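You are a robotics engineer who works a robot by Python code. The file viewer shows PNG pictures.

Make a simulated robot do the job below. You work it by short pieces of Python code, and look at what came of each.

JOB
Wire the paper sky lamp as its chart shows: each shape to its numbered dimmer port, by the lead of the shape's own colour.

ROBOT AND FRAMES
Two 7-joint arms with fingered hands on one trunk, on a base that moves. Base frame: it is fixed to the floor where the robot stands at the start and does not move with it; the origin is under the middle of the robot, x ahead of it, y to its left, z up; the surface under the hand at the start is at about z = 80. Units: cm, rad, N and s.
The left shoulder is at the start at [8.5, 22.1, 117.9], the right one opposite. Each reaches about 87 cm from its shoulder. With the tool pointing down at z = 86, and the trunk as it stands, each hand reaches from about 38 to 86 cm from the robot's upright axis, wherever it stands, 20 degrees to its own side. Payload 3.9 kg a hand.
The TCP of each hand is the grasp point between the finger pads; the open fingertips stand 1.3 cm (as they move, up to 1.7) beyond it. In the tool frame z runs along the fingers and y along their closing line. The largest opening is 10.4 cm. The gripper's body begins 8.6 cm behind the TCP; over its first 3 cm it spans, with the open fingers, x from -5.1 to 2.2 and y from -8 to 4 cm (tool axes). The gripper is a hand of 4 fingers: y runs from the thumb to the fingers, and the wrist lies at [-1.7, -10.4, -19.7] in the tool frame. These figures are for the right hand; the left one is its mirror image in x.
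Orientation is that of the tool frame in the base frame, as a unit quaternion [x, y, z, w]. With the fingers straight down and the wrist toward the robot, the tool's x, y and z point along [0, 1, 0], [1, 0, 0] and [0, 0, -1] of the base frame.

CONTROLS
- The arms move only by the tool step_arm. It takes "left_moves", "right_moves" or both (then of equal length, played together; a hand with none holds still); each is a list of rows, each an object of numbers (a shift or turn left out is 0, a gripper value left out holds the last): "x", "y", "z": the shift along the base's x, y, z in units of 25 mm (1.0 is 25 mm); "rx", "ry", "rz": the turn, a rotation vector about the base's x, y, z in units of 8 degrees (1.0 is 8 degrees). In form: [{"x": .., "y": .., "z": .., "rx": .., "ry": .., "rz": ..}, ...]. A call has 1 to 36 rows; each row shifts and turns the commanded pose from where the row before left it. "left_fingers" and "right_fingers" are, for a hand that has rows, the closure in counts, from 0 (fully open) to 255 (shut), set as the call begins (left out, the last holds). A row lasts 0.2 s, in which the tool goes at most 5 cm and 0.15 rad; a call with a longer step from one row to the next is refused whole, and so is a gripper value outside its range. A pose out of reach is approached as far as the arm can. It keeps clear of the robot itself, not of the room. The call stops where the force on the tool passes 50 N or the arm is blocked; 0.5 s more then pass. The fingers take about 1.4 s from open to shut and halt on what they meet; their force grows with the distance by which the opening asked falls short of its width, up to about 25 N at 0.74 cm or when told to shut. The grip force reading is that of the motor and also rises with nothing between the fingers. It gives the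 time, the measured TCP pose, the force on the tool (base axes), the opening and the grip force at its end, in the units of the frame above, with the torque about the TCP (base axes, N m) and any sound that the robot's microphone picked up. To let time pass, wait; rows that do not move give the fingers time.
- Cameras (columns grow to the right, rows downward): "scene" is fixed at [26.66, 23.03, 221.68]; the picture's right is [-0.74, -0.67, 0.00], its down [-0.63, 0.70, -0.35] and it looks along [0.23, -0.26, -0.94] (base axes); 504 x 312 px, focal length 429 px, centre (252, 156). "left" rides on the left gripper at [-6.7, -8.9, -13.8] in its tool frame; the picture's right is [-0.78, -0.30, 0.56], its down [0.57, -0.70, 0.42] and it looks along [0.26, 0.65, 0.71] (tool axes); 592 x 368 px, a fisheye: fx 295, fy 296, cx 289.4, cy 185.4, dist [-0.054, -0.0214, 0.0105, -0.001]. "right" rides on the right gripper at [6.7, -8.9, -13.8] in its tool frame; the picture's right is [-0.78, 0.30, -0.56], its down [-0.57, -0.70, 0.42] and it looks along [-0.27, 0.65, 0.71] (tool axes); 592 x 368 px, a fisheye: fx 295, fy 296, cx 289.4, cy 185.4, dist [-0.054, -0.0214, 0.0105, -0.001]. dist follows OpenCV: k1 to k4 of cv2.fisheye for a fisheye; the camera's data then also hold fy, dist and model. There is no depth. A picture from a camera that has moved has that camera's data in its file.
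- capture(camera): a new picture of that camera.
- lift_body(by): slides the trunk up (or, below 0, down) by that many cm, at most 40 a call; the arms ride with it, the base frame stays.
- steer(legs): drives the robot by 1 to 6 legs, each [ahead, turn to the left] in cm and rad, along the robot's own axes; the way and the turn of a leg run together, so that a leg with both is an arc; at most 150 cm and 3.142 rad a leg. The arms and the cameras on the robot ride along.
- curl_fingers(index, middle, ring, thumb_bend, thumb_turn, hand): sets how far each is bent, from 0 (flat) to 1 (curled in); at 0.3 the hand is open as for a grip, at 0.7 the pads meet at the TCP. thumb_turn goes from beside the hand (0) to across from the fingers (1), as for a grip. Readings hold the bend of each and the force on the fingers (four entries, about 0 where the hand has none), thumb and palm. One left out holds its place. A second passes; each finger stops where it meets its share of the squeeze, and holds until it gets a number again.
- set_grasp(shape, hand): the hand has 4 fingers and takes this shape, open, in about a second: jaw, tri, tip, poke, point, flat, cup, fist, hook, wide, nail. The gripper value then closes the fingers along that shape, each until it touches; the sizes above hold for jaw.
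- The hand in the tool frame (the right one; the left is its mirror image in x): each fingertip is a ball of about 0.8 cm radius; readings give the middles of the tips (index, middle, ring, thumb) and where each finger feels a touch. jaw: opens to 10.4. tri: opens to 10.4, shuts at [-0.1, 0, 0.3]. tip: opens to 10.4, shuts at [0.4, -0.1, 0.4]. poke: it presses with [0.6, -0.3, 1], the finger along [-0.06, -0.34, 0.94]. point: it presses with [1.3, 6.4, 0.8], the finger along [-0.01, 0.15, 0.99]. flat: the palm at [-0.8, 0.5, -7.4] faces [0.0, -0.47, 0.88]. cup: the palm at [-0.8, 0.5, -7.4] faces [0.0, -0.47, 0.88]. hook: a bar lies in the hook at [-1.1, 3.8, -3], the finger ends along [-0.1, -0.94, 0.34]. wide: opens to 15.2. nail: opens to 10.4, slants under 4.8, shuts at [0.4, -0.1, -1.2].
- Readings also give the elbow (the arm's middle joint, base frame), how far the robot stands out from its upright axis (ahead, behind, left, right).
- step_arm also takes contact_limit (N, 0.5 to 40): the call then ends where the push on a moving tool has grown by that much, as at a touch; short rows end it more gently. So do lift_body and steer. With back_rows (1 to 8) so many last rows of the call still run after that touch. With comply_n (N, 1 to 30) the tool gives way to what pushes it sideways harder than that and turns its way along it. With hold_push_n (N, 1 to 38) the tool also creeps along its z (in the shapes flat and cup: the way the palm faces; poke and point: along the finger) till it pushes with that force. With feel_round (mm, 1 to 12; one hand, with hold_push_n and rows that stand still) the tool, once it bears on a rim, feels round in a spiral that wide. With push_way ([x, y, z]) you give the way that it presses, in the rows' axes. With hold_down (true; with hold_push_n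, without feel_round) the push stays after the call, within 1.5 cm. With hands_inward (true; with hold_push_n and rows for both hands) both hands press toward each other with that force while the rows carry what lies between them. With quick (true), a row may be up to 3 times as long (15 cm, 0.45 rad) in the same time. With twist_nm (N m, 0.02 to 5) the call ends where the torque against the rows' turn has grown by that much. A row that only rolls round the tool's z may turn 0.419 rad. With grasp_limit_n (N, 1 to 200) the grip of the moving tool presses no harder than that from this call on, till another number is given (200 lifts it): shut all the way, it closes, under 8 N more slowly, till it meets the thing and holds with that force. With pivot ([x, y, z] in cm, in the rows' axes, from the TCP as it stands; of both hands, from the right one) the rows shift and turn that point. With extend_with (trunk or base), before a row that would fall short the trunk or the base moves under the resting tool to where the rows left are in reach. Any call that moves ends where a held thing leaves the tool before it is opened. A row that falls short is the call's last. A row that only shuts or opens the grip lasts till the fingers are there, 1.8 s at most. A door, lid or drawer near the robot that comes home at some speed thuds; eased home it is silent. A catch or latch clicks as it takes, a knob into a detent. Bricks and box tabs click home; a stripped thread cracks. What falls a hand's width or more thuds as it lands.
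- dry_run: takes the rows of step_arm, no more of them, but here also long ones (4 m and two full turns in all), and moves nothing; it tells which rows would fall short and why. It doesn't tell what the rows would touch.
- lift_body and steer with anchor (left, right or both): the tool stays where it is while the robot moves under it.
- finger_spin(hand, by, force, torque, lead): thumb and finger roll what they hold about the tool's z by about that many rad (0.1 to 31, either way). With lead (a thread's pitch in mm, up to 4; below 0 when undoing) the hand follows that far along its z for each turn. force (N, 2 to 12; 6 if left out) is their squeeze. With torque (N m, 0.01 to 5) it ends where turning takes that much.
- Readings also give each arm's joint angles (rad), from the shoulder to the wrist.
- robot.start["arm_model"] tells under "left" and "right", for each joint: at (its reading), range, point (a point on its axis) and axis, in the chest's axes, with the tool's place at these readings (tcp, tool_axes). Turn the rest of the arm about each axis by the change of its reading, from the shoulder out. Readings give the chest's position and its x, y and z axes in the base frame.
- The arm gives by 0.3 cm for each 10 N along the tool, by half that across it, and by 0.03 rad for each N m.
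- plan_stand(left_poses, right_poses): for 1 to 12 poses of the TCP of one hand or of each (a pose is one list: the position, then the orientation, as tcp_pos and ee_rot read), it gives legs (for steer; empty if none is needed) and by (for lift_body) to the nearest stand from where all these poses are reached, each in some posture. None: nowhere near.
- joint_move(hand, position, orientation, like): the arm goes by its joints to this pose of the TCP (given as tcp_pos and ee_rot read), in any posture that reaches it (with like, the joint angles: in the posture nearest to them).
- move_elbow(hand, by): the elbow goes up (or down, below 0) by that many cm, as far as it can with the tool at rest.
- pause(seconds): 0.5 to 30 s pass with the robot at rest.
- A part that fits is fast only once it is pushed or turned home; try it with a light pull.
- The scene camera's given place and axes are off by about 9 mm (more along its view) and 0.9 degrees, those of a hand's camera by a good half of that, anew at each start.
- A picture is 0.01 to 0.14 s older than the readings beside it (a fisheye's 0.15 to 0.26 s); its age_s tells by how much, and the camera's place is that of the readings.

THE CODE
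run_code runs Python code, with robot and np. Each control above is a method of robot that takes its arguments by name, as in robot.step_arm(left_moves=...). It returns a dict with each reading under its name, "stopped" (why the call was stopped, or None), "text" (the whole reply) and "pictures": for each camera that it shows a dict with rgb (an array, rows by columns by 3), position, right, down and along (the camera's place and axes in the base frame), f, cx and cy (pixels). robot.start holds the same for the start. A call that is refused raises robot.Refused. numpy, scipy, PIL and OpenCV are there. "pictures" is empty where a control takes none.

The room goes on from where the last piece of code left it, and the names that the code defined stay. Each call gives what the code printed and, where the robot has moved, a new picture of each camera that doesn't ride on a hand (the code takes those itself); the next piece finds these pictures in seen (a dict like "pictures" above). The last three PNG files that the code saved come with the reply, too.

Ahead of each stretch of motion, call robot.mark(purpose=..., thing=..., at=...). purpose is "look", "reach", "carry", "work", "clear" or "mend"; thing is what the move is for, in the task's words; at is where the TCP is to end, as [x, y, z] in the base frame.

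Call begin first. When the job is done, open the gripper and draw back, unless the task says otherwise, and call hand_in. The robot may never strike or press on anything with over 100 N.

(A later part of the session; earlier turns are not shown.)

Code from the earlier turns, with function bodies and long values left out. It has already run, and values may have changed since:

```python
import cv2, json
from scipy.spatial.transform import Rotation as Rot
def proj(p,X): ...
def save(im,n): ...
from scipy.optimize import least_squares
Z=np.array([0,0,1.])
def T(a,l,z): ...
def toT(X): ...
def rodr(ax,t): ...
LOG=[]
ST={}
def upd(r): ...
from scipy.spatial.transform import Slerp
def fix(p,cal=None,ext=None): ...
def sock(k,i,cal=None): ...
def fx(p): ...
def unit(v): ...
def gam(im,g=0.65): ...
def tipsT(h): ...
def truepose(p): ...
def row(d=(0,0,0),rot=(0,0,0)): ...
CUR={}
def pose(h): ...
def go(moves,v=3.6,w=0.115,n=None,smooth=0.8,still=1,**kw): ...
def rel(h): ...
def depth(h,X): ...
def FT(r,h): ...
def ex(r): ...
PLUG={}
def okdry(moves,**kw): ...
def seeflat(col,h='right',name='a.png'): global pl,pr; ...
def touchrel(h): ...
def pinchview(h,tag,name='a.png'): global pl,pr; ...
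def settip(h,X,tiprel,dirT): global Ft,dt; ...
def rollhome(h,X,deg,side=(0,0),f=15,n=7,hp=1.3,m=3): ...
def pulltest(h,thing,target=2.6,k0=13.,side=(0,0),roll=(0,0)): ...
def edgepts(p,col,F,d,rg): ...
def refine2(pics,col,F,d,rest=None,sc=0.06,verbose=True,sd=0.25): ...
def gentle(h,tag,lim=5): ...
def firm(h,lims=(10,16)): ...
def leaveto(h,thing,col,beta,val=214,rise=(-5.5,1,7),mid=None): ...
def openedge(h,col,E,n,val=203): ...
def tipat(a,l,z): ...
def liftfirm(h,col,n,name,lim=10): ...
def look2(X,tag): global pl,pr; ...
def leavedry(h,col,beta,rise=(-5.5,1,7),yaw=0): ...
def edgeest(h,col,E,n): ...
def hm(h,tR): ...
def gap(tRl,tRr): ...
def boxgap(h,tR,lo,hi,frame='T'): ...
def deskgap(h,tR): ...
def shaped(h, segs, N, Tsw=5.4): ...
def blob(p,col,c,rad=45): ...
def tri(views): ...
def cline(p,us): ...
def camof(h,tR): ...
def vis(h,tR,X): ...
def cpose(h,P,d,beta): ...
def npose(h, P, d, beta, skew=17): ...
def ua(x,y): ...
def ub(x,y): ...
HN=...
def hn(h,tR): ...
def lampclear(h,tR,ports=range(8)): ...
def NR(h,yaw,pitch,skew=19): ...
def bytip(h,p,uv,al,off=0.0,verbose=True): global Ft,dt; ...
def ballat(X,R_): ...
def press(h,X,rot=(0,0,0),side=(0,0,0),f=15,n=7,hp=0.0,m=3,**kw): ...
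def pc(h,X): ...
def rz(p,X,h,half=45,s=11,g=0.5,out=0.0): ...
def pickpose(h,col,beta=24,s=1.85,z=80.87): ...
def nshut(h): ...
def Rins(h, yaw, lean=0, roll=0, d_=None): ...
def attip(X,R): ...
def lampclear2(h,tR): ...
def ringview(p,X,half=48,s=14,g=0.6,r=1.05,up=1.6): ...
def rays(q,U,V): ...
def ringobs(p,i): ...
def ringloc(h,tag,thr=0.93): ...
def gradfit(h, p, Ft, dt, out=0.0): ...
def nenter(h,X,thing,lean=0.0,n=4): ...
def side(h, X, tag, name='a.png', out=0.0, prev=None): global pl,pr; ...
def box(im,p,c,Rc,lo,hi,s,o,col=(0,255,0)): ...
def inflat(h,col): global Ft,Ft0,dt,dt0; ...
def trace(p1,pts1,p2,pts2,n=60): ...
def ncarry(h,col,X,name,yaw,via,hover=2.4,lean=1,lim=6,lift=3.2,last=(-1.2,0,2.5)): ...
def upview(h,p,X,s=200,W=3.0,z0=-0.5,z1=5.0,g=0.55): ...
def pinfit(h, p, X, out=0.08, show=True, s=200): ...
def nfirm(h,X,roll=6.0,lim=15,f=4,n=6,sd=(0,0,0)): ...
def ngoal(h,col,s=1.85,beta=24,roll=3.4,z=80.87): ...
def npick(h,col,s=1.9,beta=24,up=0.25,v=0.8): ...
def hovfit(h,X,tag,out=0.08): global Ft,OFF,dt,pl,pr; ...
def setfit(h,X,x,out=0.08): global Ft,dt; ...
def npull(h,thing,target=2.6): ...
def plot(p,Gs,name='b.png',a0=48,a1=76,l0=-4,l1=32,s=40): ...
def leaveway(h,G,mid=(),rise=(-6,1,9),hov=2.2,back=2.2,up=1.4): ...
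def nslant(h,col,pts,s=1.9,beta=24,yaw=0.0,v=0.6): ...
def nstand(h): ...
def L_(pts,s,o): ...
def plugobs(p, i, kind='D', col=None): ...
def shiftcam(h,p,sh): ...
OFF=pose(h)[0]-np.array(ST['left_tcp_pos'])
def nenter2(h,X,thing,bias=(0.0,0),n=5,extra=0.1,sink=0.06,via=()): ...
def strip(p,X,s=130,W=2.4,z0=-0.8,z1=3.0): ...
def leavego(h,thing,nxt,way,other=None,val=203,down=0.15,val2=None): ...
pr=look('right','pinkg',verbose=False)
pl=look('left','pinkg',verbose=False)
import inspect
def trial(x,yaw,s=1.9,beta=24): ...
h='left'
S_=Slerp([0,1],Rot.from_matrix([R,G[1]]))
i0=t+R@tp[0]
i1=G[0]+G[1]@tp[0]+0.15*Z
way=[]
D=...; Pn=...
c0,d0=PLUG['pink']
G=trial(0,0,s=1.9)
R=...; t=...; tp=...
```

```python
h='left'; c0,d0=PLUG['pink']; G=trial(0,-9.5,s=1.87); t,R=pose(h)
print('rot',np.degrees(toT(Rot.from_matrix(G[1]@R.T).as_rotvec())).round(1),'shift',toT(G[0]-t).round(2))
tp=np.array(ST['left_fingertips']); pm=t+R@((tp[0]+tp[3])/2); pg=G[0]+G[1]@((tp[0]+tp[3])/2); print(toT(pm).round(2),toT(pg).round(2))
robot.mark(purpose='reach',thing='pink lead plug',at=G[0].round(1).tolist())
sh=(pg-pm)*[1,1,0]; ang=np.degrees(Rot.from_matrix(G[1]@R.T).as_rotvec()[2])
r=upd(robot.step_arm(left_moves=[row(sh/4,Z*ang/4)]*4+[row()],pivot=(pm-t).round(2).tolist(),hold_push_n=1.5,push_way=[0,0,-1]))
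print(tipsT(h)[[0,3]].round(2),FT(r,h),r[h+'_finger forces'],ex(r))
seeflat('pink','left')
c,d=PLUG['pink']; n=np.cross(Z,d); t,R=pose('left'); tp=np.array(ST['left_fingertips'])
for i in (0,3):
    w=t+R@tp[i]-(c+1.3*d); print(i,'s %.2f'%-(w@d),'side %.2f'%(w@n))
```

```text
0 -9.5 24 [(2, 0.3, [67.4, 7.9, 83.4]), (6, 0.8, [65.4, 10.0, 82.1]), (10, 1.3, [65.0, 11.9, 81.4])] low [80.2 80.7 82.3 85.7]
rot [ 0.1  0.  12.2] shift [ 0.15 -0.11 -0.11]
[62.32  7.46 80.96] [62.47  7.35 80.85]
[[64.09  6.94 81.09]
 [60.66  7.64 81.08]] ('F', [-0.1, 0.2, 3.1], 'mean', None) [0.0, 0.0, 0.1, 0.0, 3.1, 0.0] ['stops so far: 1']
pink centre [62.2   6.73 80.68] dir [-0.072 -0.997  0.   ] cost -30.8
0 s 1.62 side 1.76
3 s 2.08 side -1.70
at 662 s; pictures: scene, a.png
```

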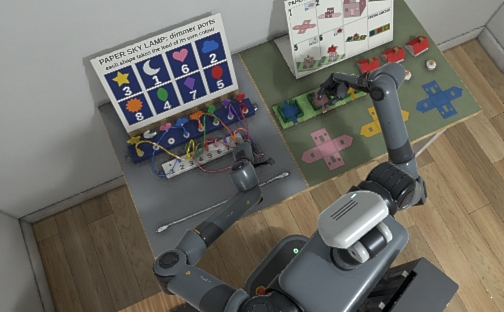

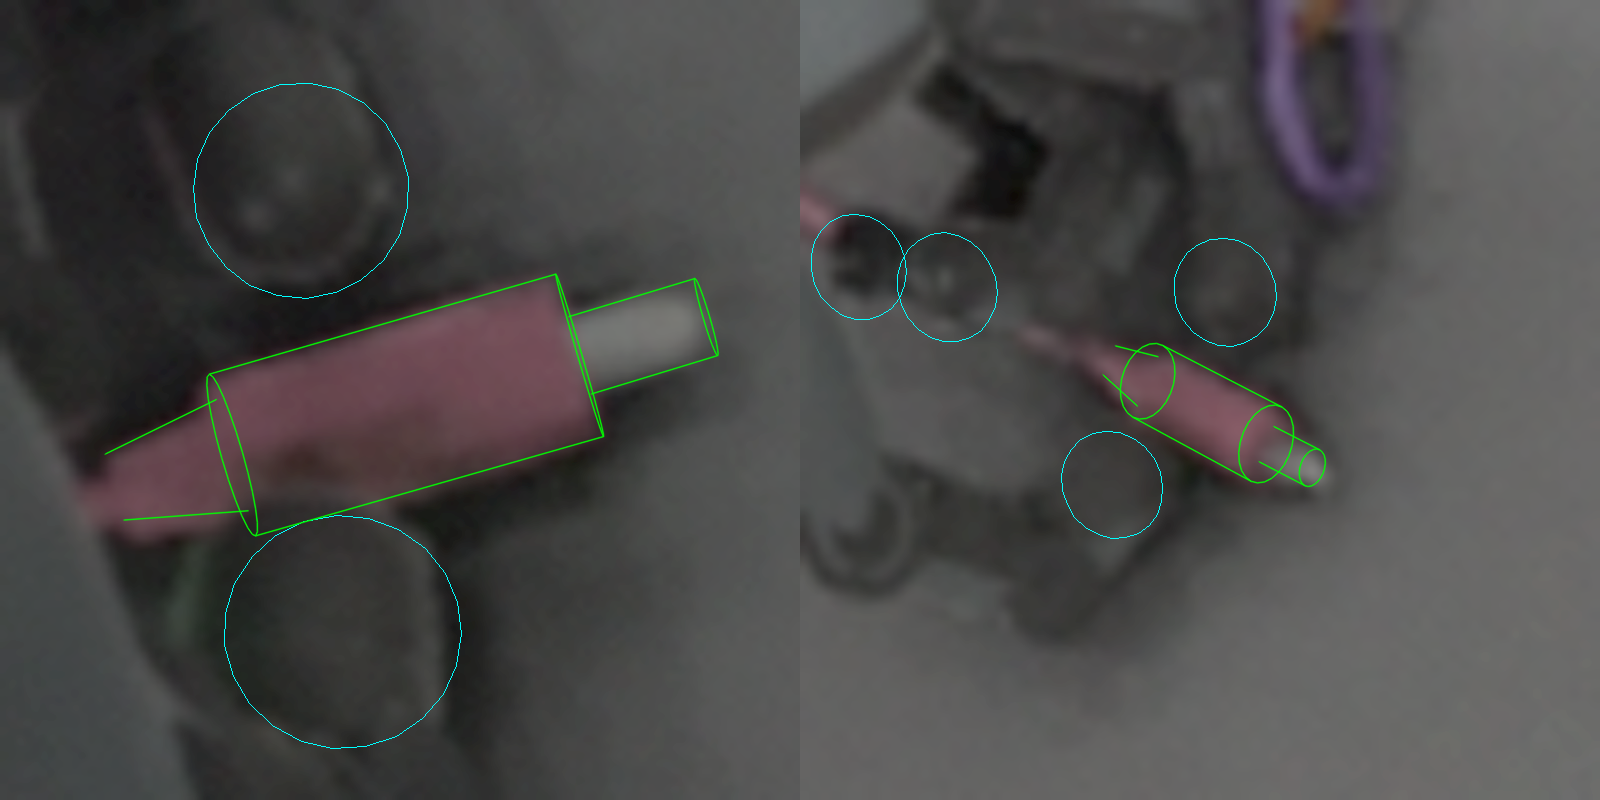

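```python
h='left'; robot.mark(purpose='reach',thing='pink lead plug',at=pose(h)[0].round(1).tolist())
r=nshut(h); pinchview(h,'pink_p'); inflat(h,'pink')
save(cv2.resize(gam(pl['rgb']),None,fx=2,fy=2,interpolation=cv2.INTER_CUBIC),'b.png')
save(cv2.resize(gam(pr['rgb'])[100:330,0:300],None,fx=4,fy=4,interpolation=cv2.INTER_CUBIC),'c.png')
```

```text
shut [[63.3   7.05 80.9 ]
 [61.01  7.69 80.92]] ('F', [-0.0, 0.3, 3.3], 'mean', [-0.4, 0.3, 3.0]) [4.3, 0.2, 0.0, 0.0, 5.8, 0.0] [[-0.78, 0.84, -1.18], [1.15, -0.37, -5.45], [2.99, -0.51, -6.23], [-0.11, -1.43, -1.37]] [[-0.61, 0.31, -1.01], None, None, [0.04, -0.65, -1.01]] ['stops so far: 1']
pink centre [62.15  6.89 80.68] dir [-0.131 -0.991  0.   ] cost -14.7
[-1.94 -0.46 -0.35] [-0.899 -0.152  0.411]
pinch behind front 1.75, axis offset along closing 0.09, outward 0.23, angle to closing 8.1, alpha 66.3
at 664 s; pictures: scene, a.png, b.png, c.png
```

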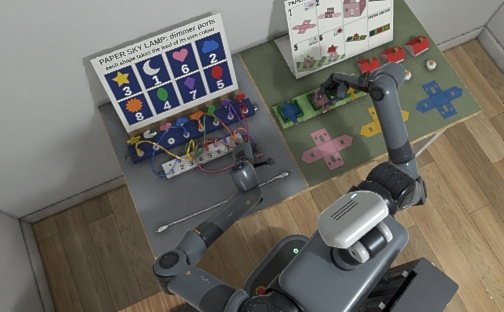

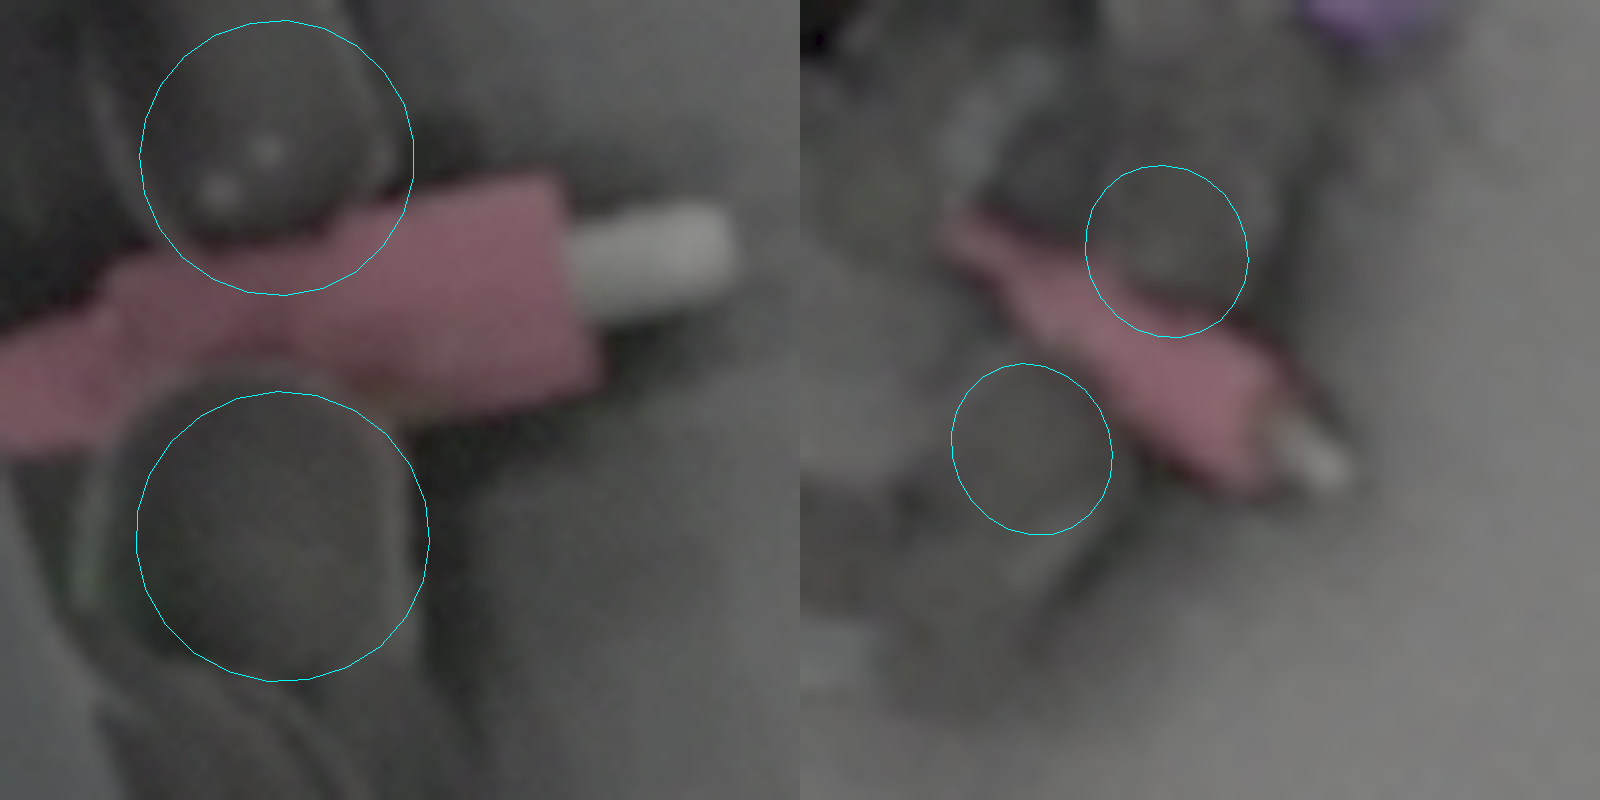

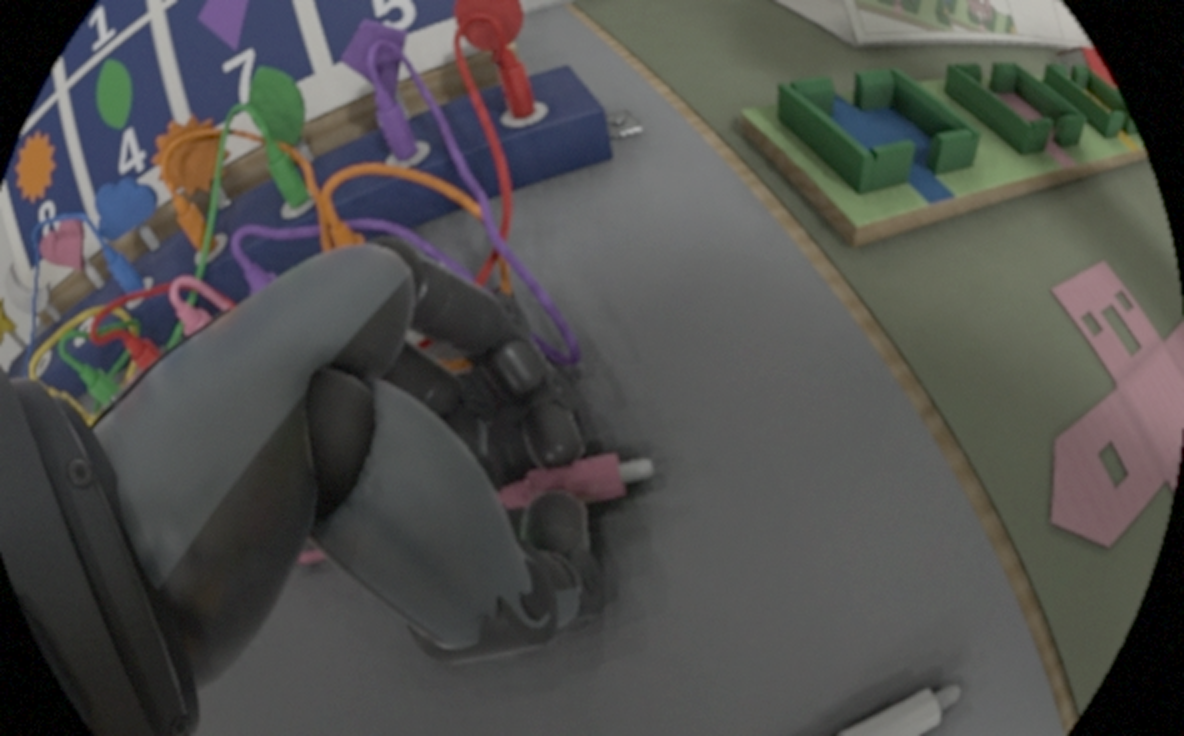

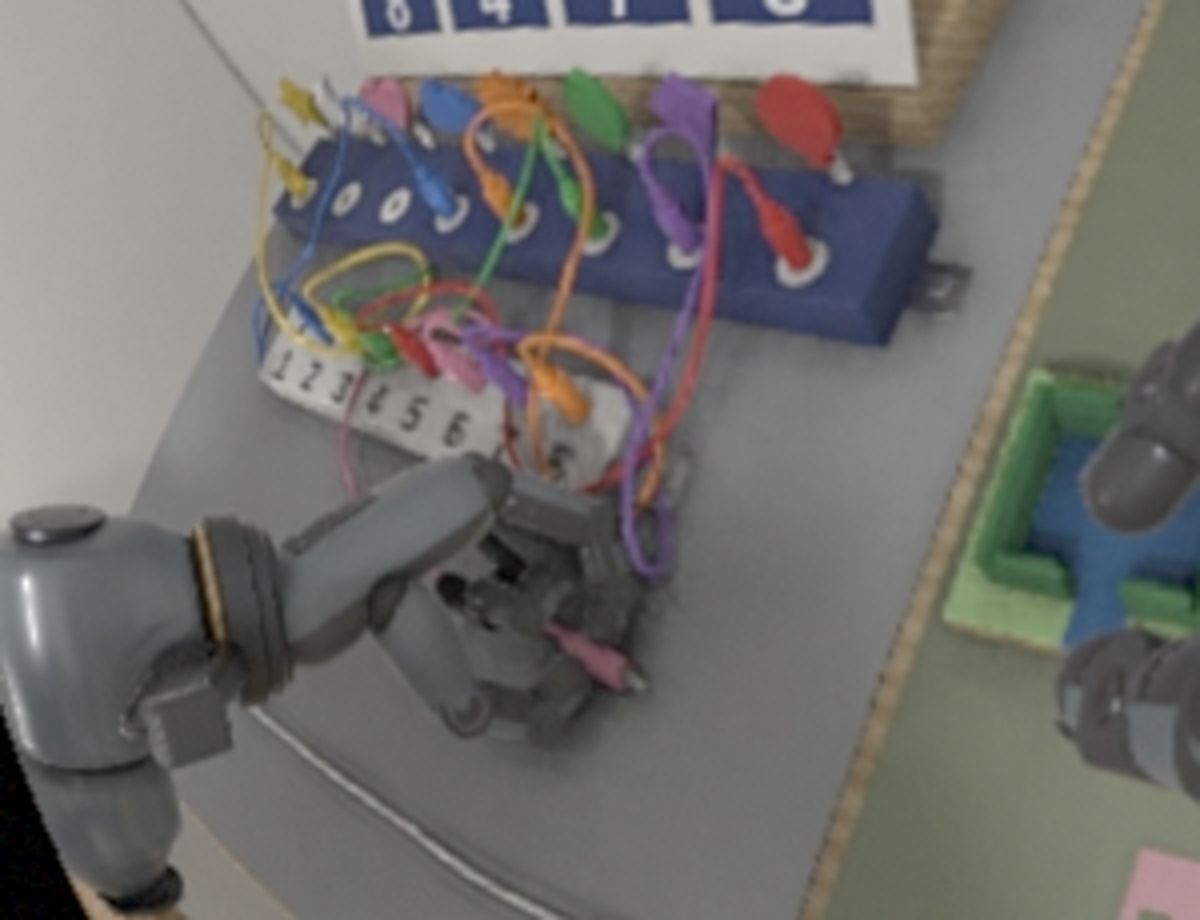

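```python
h='left'; X=sock('L',2)
for yaw in (-14,-10,-6,-2,2,6):
  for lean in (4,7):
    Rr=Rins(h,yaw,lean); G=attip(X-1.0*Z,Rr); q=camof(h,G); cp=toT(q['position']); XT=toT(X)
    f=(71.08-cp[0])/(XT[0]-cp[0]); 
    print(yaw,lean,lampclear2(h,G),'view l %.1f z %.1f'%(cp[1]+f*(XT[1]-cp[1]),cp[2]+f*(XT[2]-cp[2])))
print([round(toT(sock('D',i))[1],1) for i in range(8)])
```

```text
-14 4 ('plugs', (0.9, 3, 3), 'shapes', (1.5, 12), 'cam', [66.5, 42.6, 84.2], 'lampplugs', (1.7, 3, 1), 'box', 3.0) view l 38.3 z 83.7
-14 7 ('plugs', (1.3, 3, 3), 'shapes', (1.4, 12), 'cam', [66.7, 42.6, 84.9], 'lampplugs', (1.6, 3, 1), 'box', 3.3) view l 38.4 z 84.2
-10 4 ('plugs', (0.9, 3, 3), 'shapes', (1.6, 12), 'cam', [65.8, 41.7, 84.2], 'lampplugs', (1.5, 3, 1), 'box', 2.5) view l 37.4 z 83.7
-10 7 ('plugs', (1.3, 3, 3), 'shapes', (1.5, 12), 'cam', [65.9, 41.7, 84.9], 'lampplugs', (1.5, 3, 1), 'box', 2.8) view l 37.5 z 84.2
-6 4 ('plugs', (0.9, 3, 3), 'shapes', (1.7, 12), 'cam', [65.2, 40.8, 84.2], 'lampplugs', (1.4, 3, 2), 'box', 2.1) view l 36.6 z 83.7
-6 7 ('plugs', (1.3, 3, 3), 'shapes', (1.6, 12), 'cam', [65.3, 40.8, 84.9], 'lampplugs', (1.2, 3, 2), 'box', 2.4) view l 36.7 z 84.1
-2 4 ('plugs', (0.7, 1, 15), 'shapes', (1.8, 12), 'cam', [64.6, 39.8, 84.2], 'lampplugs', (1.0, 3, 2), 'box', 1.9) view l 35.9 z 83.7
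-2 7 ('plugs', (1.1, 1, 15), 'shapes', (1.5, 10), 'cam', [64.7, 39.8, 84.9], 'lampplugs', (0.8, 3, 2), 'box', 2.2) view l 35.9 z 84.1
2 4 ('plugs', (0.5, 1, 15), 'shapes', (1.7, 10), 'cam', [64.0, 38.8, 84.2], 'lampplugs', (0.6, 3, 2), 'box', 2.0) view l 35.2 z 83.7
2 7 ('plugs', (1.0, 1, 15), 'shapes', (1.3, 10), 'cam', [64.2, 38.8, 84.9], 'lampplugs', (0.5, 3, 2), 'box', 2.3) view l 35.3 z 84.1
6 4 ('plugs', (0.5, 1, 15), 'shapes', (1.6, 10), 'cam', [63.6, 37.7, 84.2], 'lampplugs', (0.3, 3, 2), 'box', 2.4) view l 34.6 z 83.6
6 7 ('plugs', (0.9, 1, 15), 'shapes', (1.2, 10), 'cam', [63.7, 37.7, 84.9], 'lampplugs', (0.1, 3, 2), 'box', 2.6) view l 34.6 z 84.0
[np.float64(35.3), np.float64(31.9), np.float64(28.5), np.float64(25.1), np.float64(21.7), np.float64(18.3), np.float64(14.9), np.float64(11.5)]
at 664 s; pictures: none, as the robot has not moved
```

```python
h='left'; X=sock('L',2)
r=ncarry(h,'pink',X,'heart',-9,via=[(T(61.5,15,92.5),0.4),(T(67,27,95),0.88)],lean=5,lim=7,last=(-2.4,0,2.2))
if r is not None: hovfit(h,X,'pink_h')
```

```text
[62.3  7.2 84.2] low 84.7 cam [53.7  6.4 99.7]
[61.5 15.  92.5] low 92.5 cam [ 46.5  15.3 101.9]
[67. 27. 95.] low 94.0 cam [51.1 34.8 96. ]
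[77.9 31.4 90.3] low 88.0 cam [63.3 41.5 90. ]
[80.3 31.4 88.1] low 85.8 cam [65.7 41.5 87.8]
23
('F', [-0.4, 0.0, -0.3], 'mean', [0.2, -0.2, 0.2]) [3.0, 0.1, 0.0, 0.0, 2.8, 0.0] [[-0.78, 0.84, -1.18], [1.1, -0.29, -5.23], [3.03, -0.61, -6.02], [0.02, -1.46, -1.3]] [[-0.45, 0.29, -0.89], None, None, [-0.11, -0.69, -1.01]] ['stops so far: 1']
ring 1 [-0.38 -3.25] 0.708
ring 2 [-0.75 -2.81] 0.967
ring 3 [ 0.   -3.88] 0.505
ring 4 [0.75 5.5 ] 0.120
ring 5 [-0.81 -5.5 ] 0.219
ring 6 [2.88 4.5 ] 0.371
ring 7 [5.5  4.75] 0.406
res [[0.01, 0.03]]
true - reading [-0.03 -0.11  0.01]
pinfit [-0.12  -0.15  -0.052]
tip [0.28 0.09 2.52] dir [-0.057  0.051 -0.997]
pinch behind front 1.68, axis offset along closing 0.05, outward 0.28, angle to closing 7.1, alpha 64.8
at 670 s; pictures: scene, a.png, b.png
```

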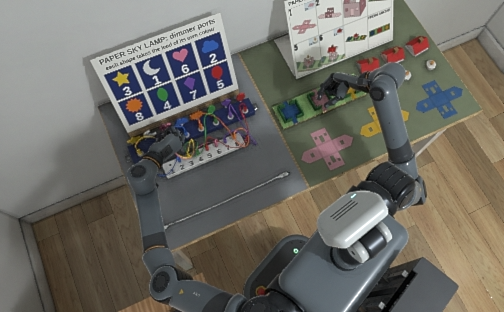

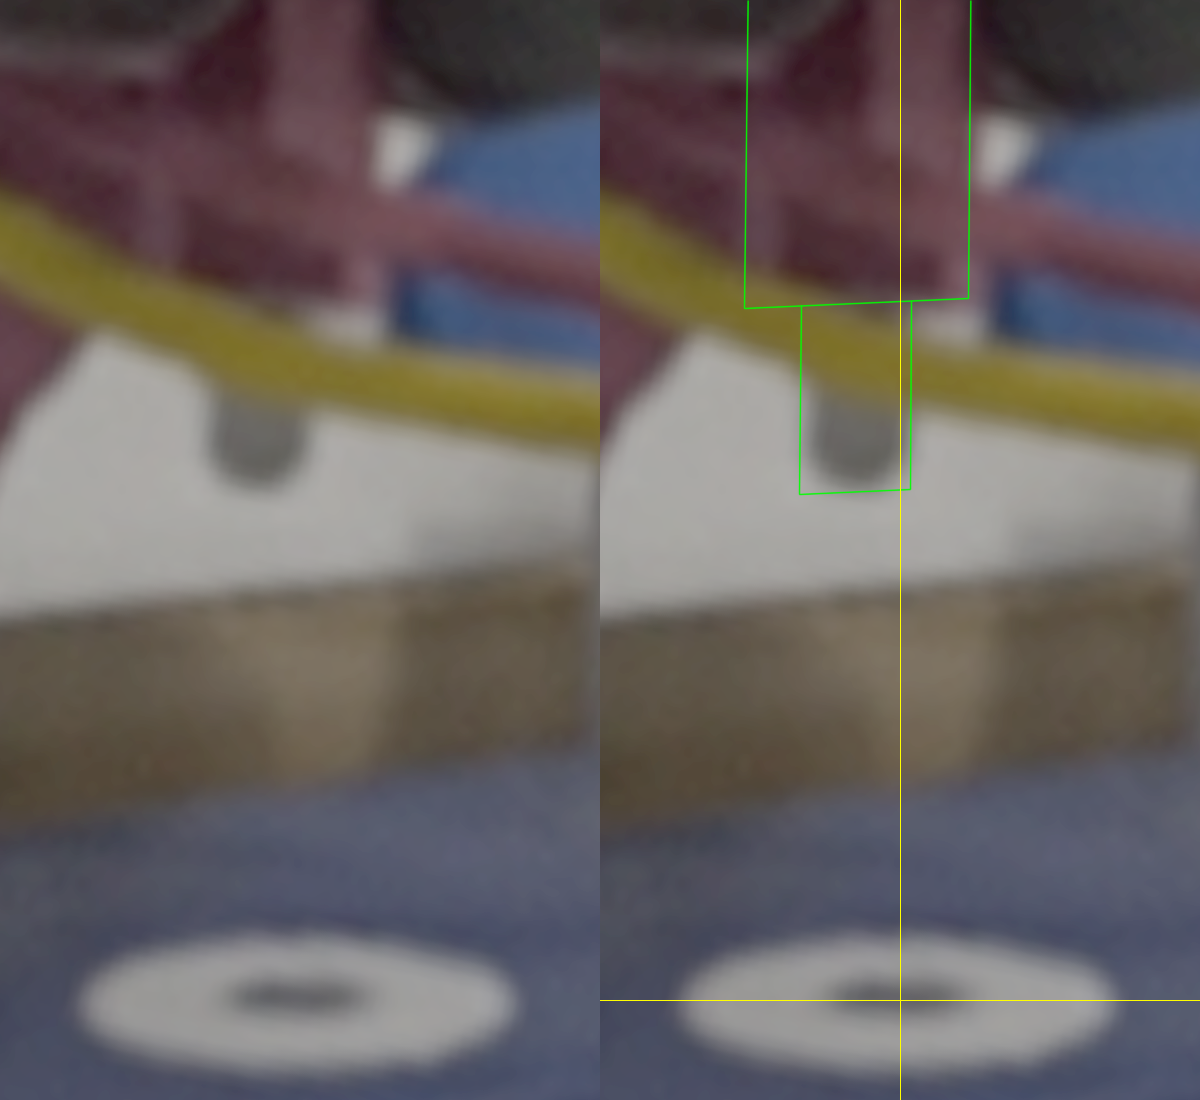

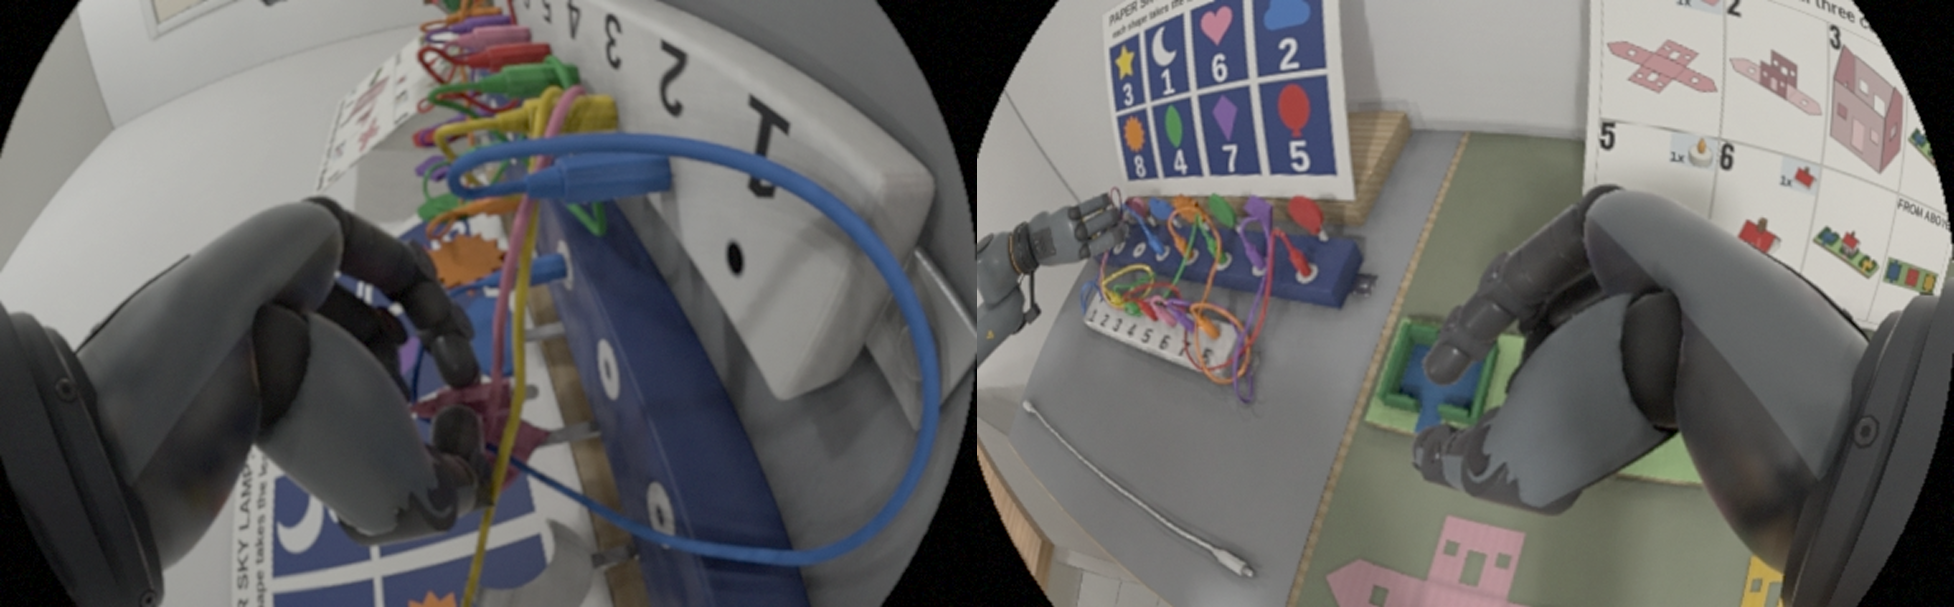

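```python
def holeobs(p,i,half=12):
    u0,v0=proj(fx(p),sock('D',i)); u0i,v0i=int(round(u0)),int(round(v0))
    if not(half<u0i<591-half and half<v0i<367-half): return None
    g=p['rgb'][v0i-half:v0i+half+1,u0i-half:u0i+half+1].astype(float).mean(2); bg=np.percentile(g,70); w=np.clip((bg-g)/(bg-g.min())-0.25,0,None)
    n_,lab=cv2.connectedComponents((w>0).astype(np.uint8)); k=lab.ravel()[np.argmin(g)]; w=w*(lab==k)
    V,U=np.mgrid[-half:half+1,-half:half+1]; return np.array([u0i+(w*U).sum()/w.sum(),v0i+(w*V).sum()/w.sum()])
def refit(h,p,obs):
    global OFF
    Xs=np.array([o[0] for o in obs]); uv=np.array([o[1] for o in obs]); sg=np.array([o[2] for o in obs])[:,None]
    s=least_squares(lambda e:np.r_[((proj(fix(p,ext=e),Xs)-uv)/sg).ravel(),e/([0.12]*3+[0.002]*3)],np.zeros(6),loss='soft_l1',x_scale=[.1]*3+[.002]*3); p['ext']=s.x
    print('res',(proj(fx(p),Xs)-uv).round(2).tolist())
    t,R=truepose(p); p['est']=(t,R); CUR[h]=(ST['time_s'],(t,R)); OFF=t-np.array(ST[h+'_tcp_pos']); print('true - reading',toT(OFF).round(2))
h='left'; X=sock('L',2); p=pl
ho=holeobs(p,0); print(ho,proj(fx(p),sock('D',0)))
o1,o2=ringobs(p,1),ringobs(p,2); print(o1,o2)
refit(h,p,[(sock('D',0),ho,1.0),(sock('L',2),o2[0],0.25),(sock('L',1),o1[0],0.6)])
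Ft,dt=pinfit(h,p,X,out=0.08); print('tip',depth(h,X),'dir',toT(pose(h)[1]@dt).round(3)); rel(h)
print(plugobs(p,3,'L','blue'),plugobs(p,1,'D','blue'))
save(cv2.resize(gam(pr['rgb'])[95:205,30:150],None,fx=9,fy=9,interpolation=cv2.INTER_CUBIC),'c.png')
save(cv2.resize(gam(pl['rgb'])[150:340,200:420],None,fx=5,fy=5,interpolation=cv2.INTER_CUBIC),'b.png')
```

```text
[445.07834894 156.21779165] [444.43730243 156.1697948 ]
(array([399.76589281, 310.69504417]), np.float32(0.7127892), array([ 0.1875, -0.1875])) (array([367.97041345, 223.34352051]), np.float32(0.9657681), array([0., 0.]))
res [[-0.46, -0.07], [0.07, 0.0], [-0.08, 0.19]]
true - reading [-0.03 -0.12  0.02]
pinfit [-0.12  -0.15  -0.052]
tip [0.28 0.08 2.52] dir [-0.058  0.051 -0.997]
pinch behind front 1.68, axis offset along closing 0.05, outward 0.28, angle to closing 7.1, alpha 64.8
(np.float64(-0.018353264474608832), np.float64(1.0738018659905804), array([-0.94618294, -0.32363226,  0.        ]), np.float64(20.708285138506824)) (np.float64(0.2526168229366441), np.float64(1.624654873054375), array([-0.98800414, -0.15442741,  0.        ]), np.float64(12.12972686137137))
at 670 s; pictures: a.png, c.png, b.png
```

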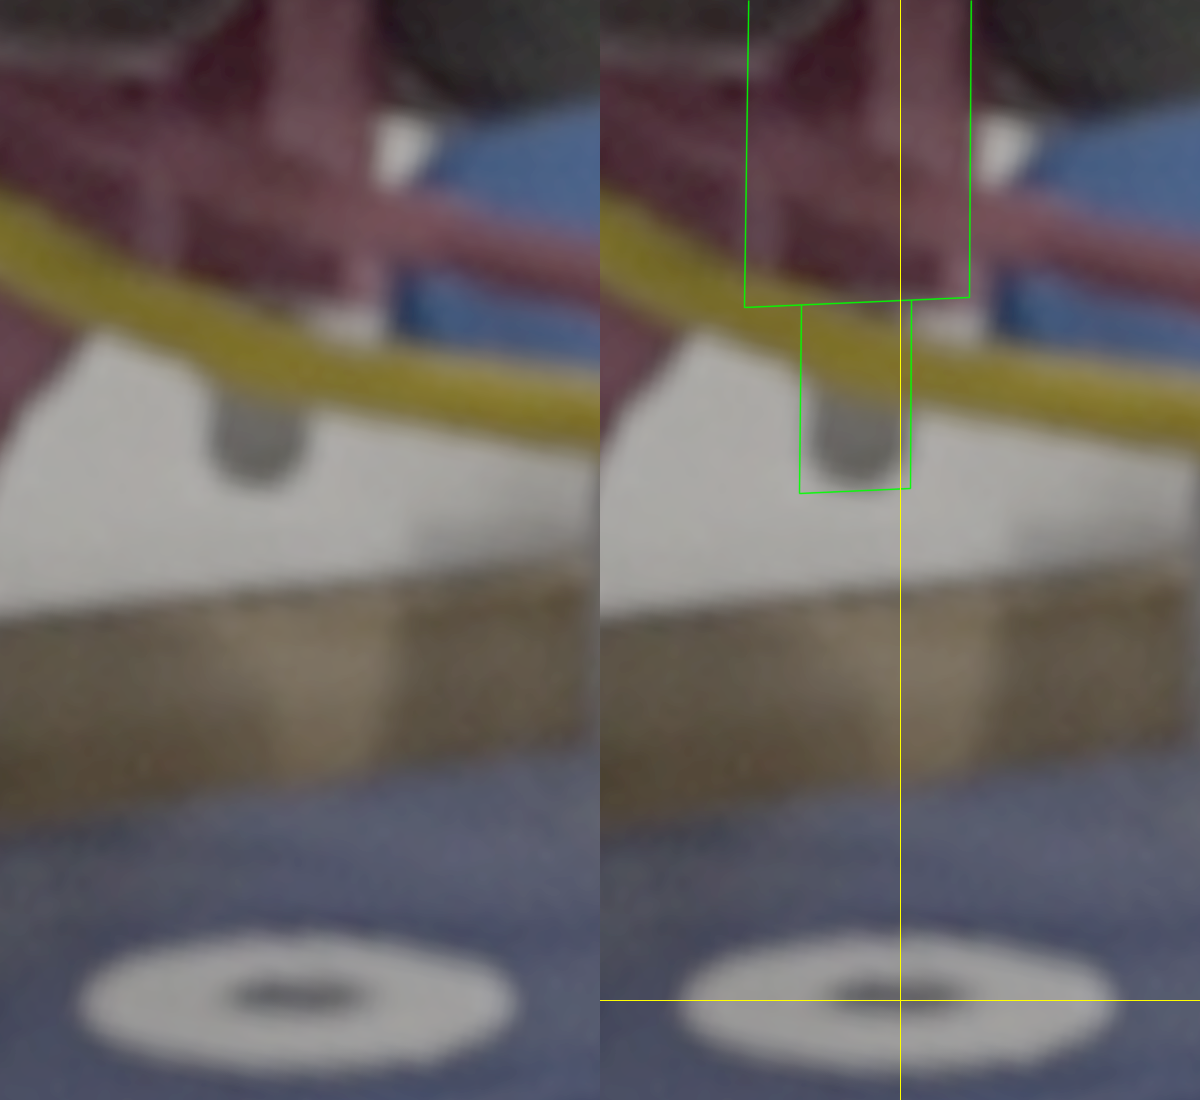

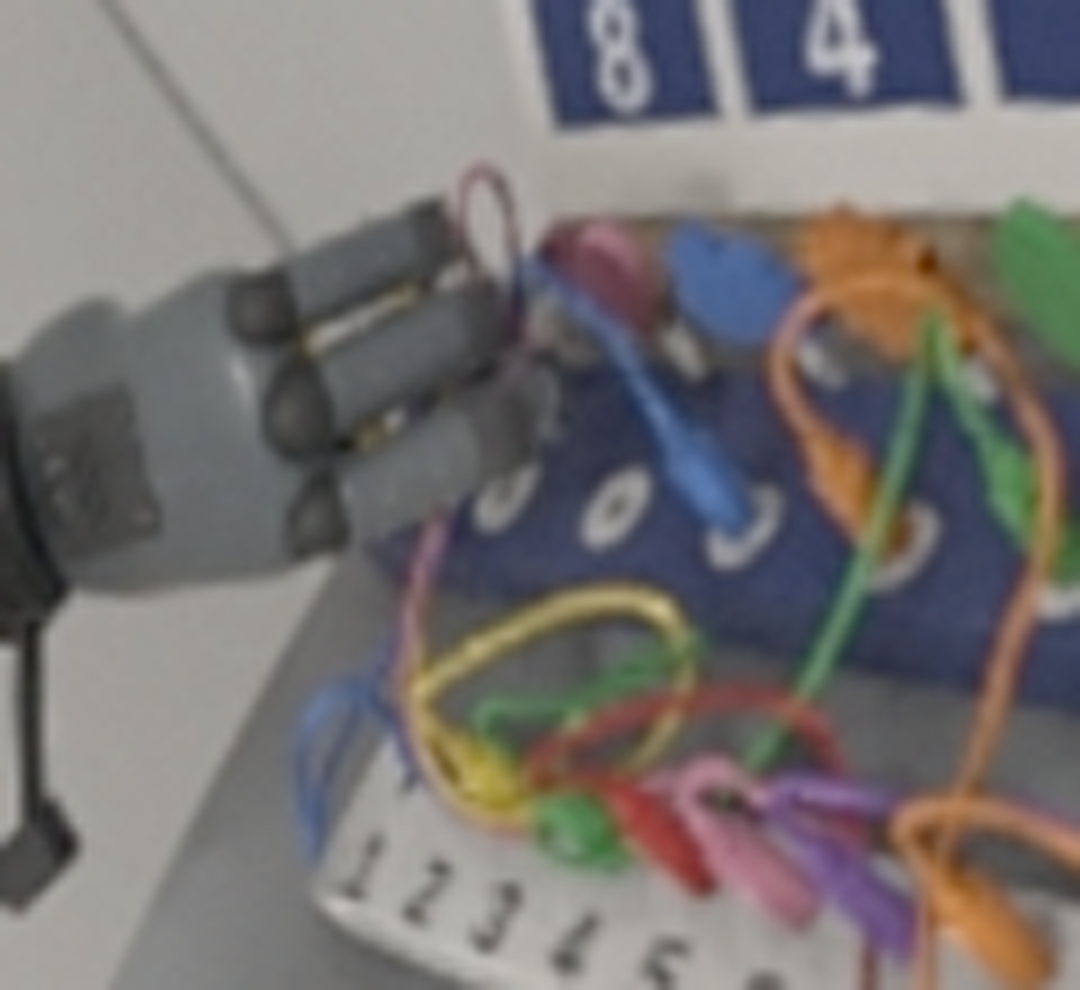

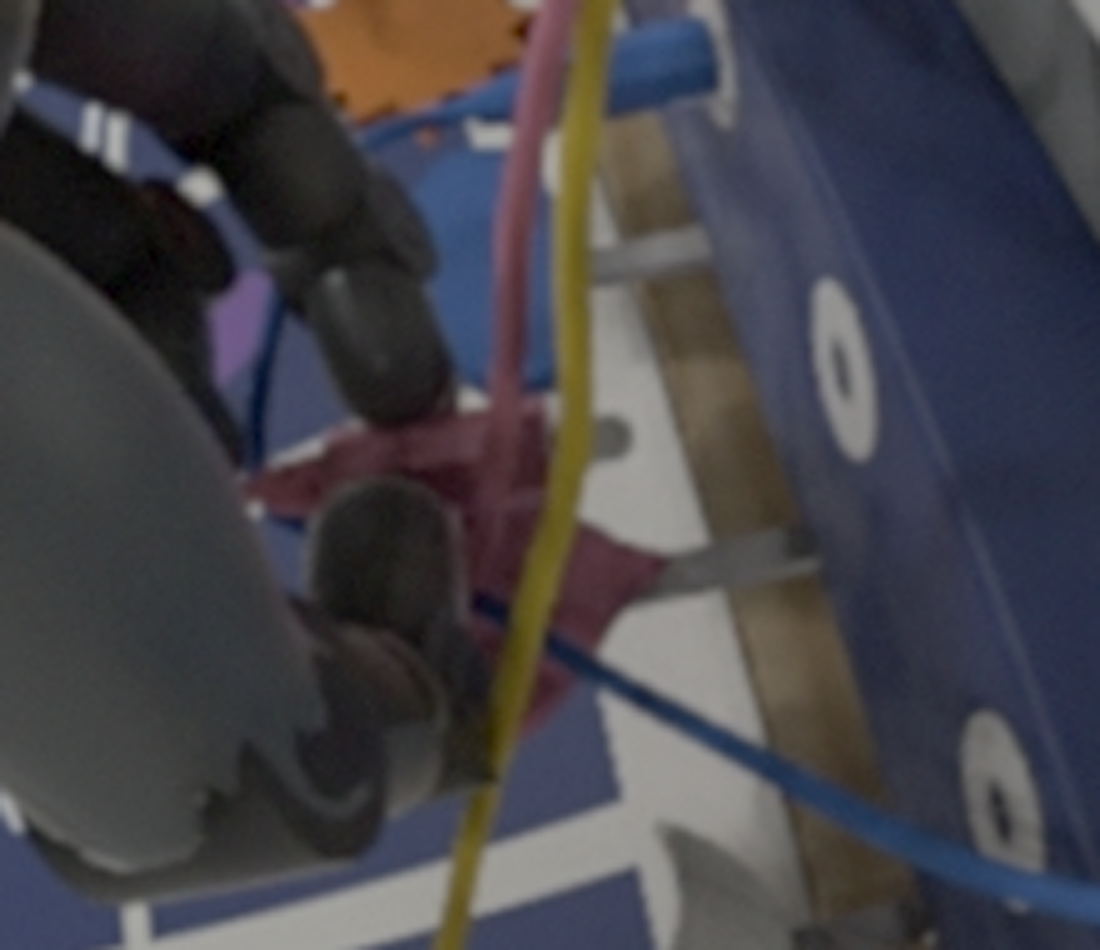

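```python
h='left'; X=sock('L',2)
r=nenter2(h,X,'pink lead plug into the heart socket')
v,rt=side(h,X,'pink_e')
save(cv2.resize(gam(pl['rgb']),None,fx=2,fy=2,interpolation=cv2.INTER_CUBIC),'b.png')
```

```text
rows 7 enter [-0.3   0.09 -0.22] back [-0.24  0.17  0.  ] ('F', [1.0, -0.2, 2.1], 'mean', None) [3.6, 0.0, 0.0, 0.0, 3.2, 0.0] [-0.78, 0.84, -1.18] [0.02, -1.46, -1.3] ['a touch in row 12; it went on from row 13', 'stops so far: 1']
view [ 0.83 -0.55  0.  ] right [-0.55 -0.83  0.  ] cam z 85.00 pc [-0.42  0.04  2.41] tips [-0.78, 0.84, -1.18] [0.02, -1.46, -1.3]
at 673 s; pictures: scene, a.png, b.png
```

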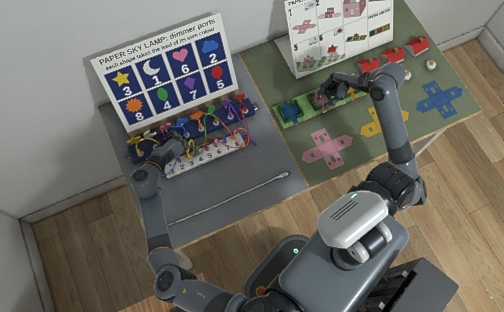

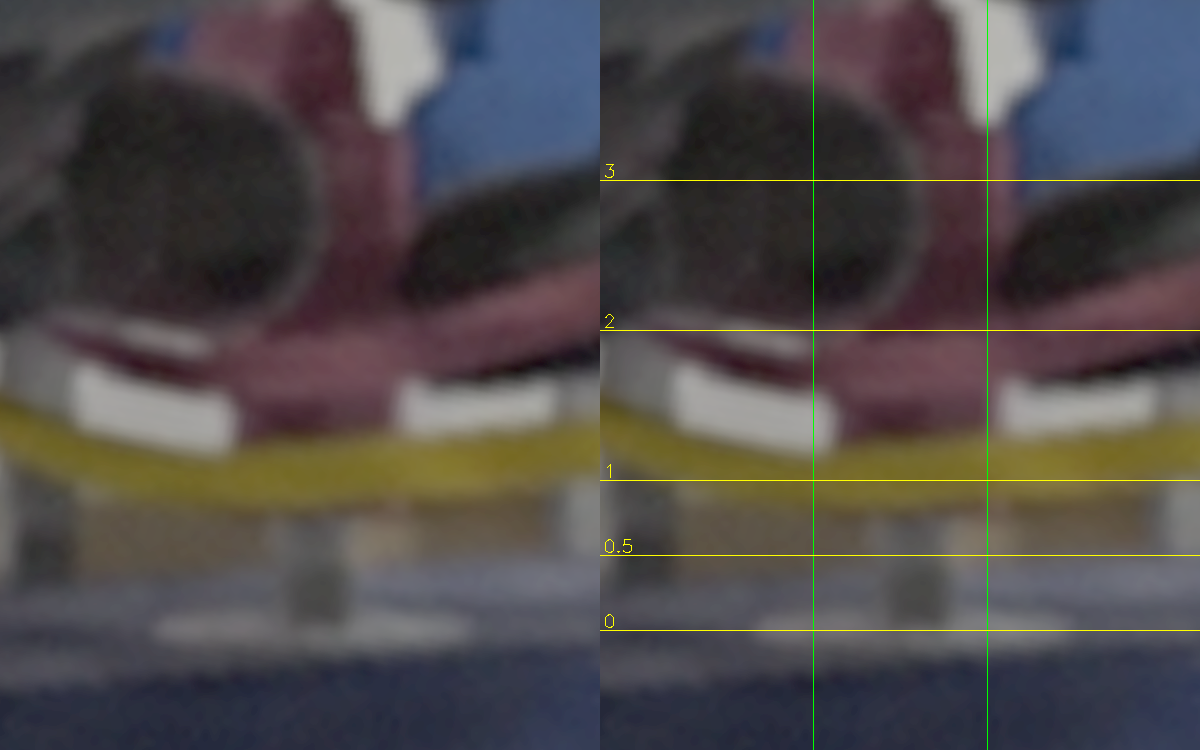

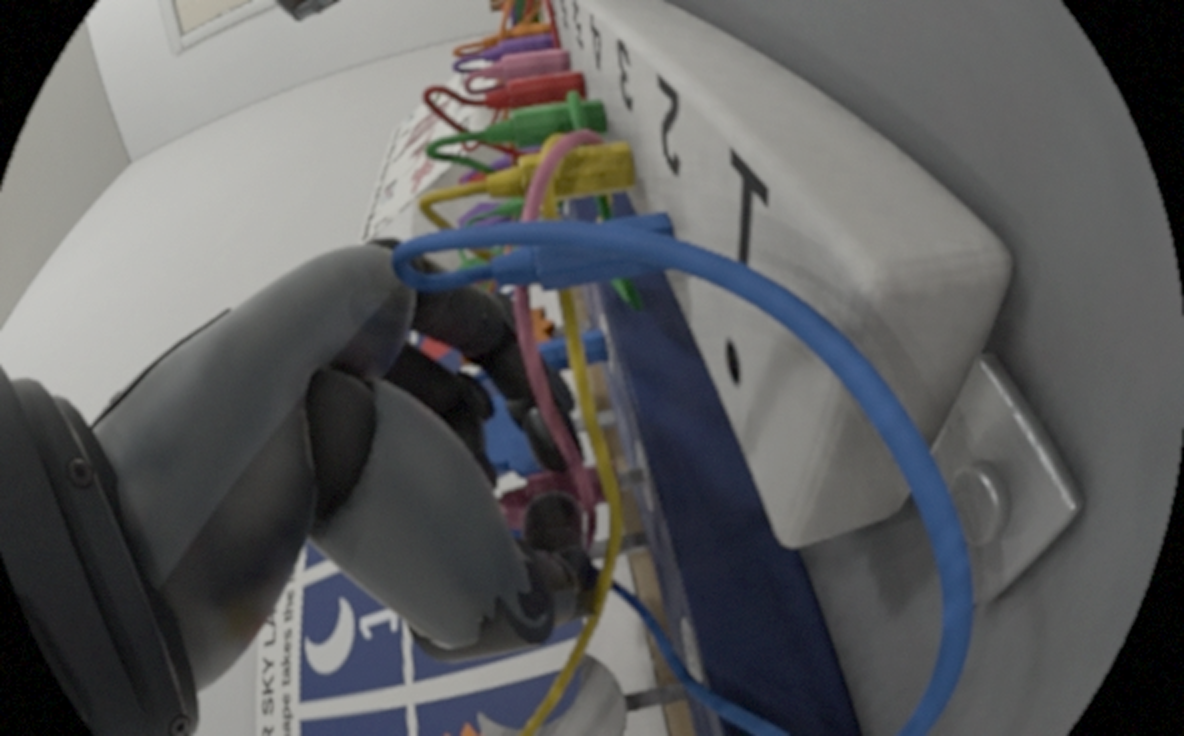

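```python
def zoomside(h,X,name='a.png',x=1.3,z0=-0.4,z1=1.6,s=400,n=3):
    p=pl if h=='left' else pr; q=fx(p); v=unit((X-q['position'])*[1,1,0]); rt=np.cross(v,Z)
    xs=(np.arange(int(2*x*s))+.5)/s-x; zs=z1-(np.arange(int((z1-z0)*s))+.5)/s
    uv=proj(q,X+xs[None,:,None]*rt+zs[:,None,None]*Z).astype(np.float32)
    im=np.mean([p['rgb']]+[robot.capture(camera=h)['pictures'][h]['rgb'] for _ in range(n)],0).astype(np.float32)
    o=cv2.remap(im,uv[...,0],uv[...,1],cv2.INTER_LANCZOS4); o=np.clip((o-o.min())/(np.percentile(o,99.5)-o.min()),0,1)**0.6*255
    save(o.astype(np.uint8),name)
zoomside('left',sock('L',2))
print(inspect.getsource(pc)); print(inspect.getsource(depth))
print(type(LOG),len(LOG)); print(LOG[-1].keys() if isinstance(LOG[-1],dict) else type(LOG[-1]))
```

```text
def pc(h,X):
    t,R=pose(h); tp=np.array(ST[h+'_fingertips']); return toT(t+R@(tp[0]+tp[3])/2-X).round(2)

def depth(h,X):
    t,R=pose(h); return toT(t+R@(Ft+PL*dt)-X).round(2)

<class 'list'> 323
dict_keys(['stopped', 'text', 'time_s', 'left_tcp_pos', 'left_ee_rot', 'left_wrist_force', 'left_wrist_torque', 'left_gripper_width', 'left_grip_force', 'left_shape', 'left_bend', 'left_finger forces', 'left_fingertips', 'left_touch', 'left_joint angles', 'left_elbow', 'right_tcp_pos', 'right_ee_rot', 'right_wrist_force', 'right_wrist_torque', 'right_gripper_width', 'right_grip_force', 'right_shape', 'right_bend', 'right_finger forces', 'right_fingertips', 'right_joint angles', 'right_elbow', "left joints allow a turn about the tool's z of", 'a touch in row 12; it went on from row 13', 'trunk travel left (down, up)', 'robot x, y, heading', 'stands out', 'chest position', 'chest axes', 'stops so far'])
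at 673 s; pictures: a.png
```

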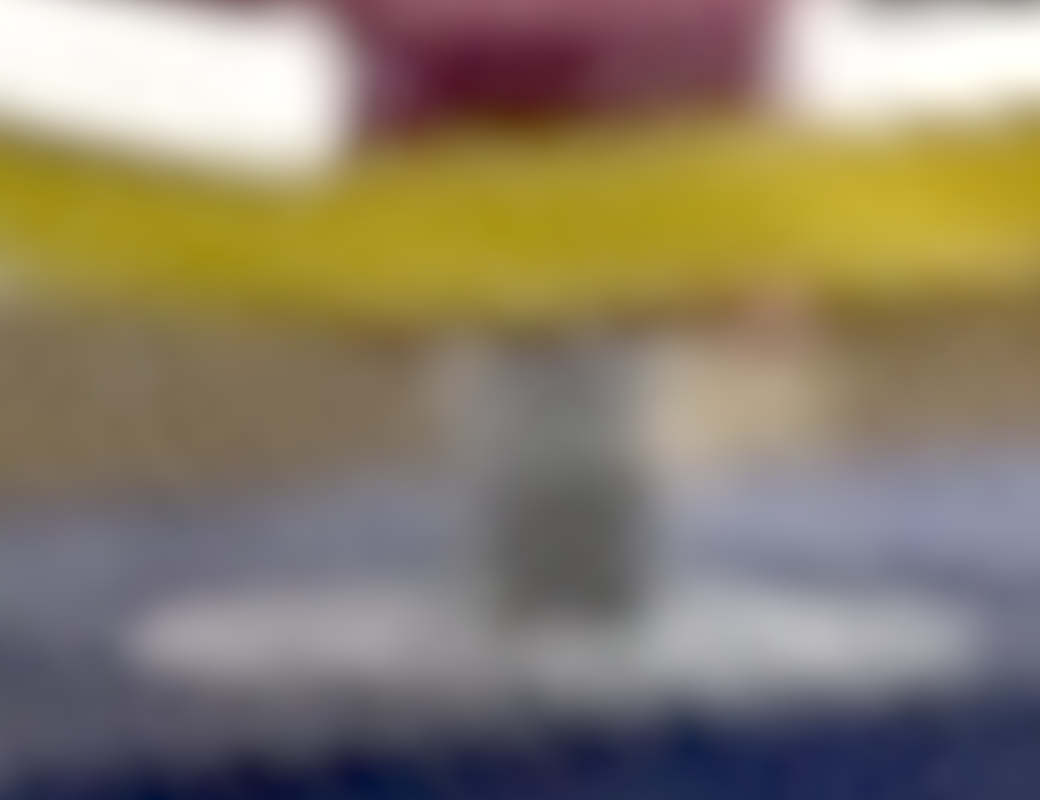

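```python
h='left'; X=sock('L',2)
robot.mark(purpose='work',thing='pink lead plug into the heart socket',at=(pose(h)[0]-0.75*Z).round(1).tolist())
r=nfirm(h,X,roll=3,lim=10,f=6,sd=0.1*v)
v,rt=side(h,X,'pink_f')
```

```text
press [-0.14  0.08 -0.66] F(T) [-0.2 -0.2  4.4] [-0.2 -0.6  4.8] [9.1, 0.1, 0.1, 0.0, 8.7, 0.1] []
view [ 0.83 -0.56  0.  ] right [-0.56 -0.83  0.  ] cam z 84.27 pc [-0.15 -0.02  2.04] tips [-0.71, 0.84, -1.06] [0.11, -1.3, -1.26]
at 675 s; pictures: scene, a.png
```

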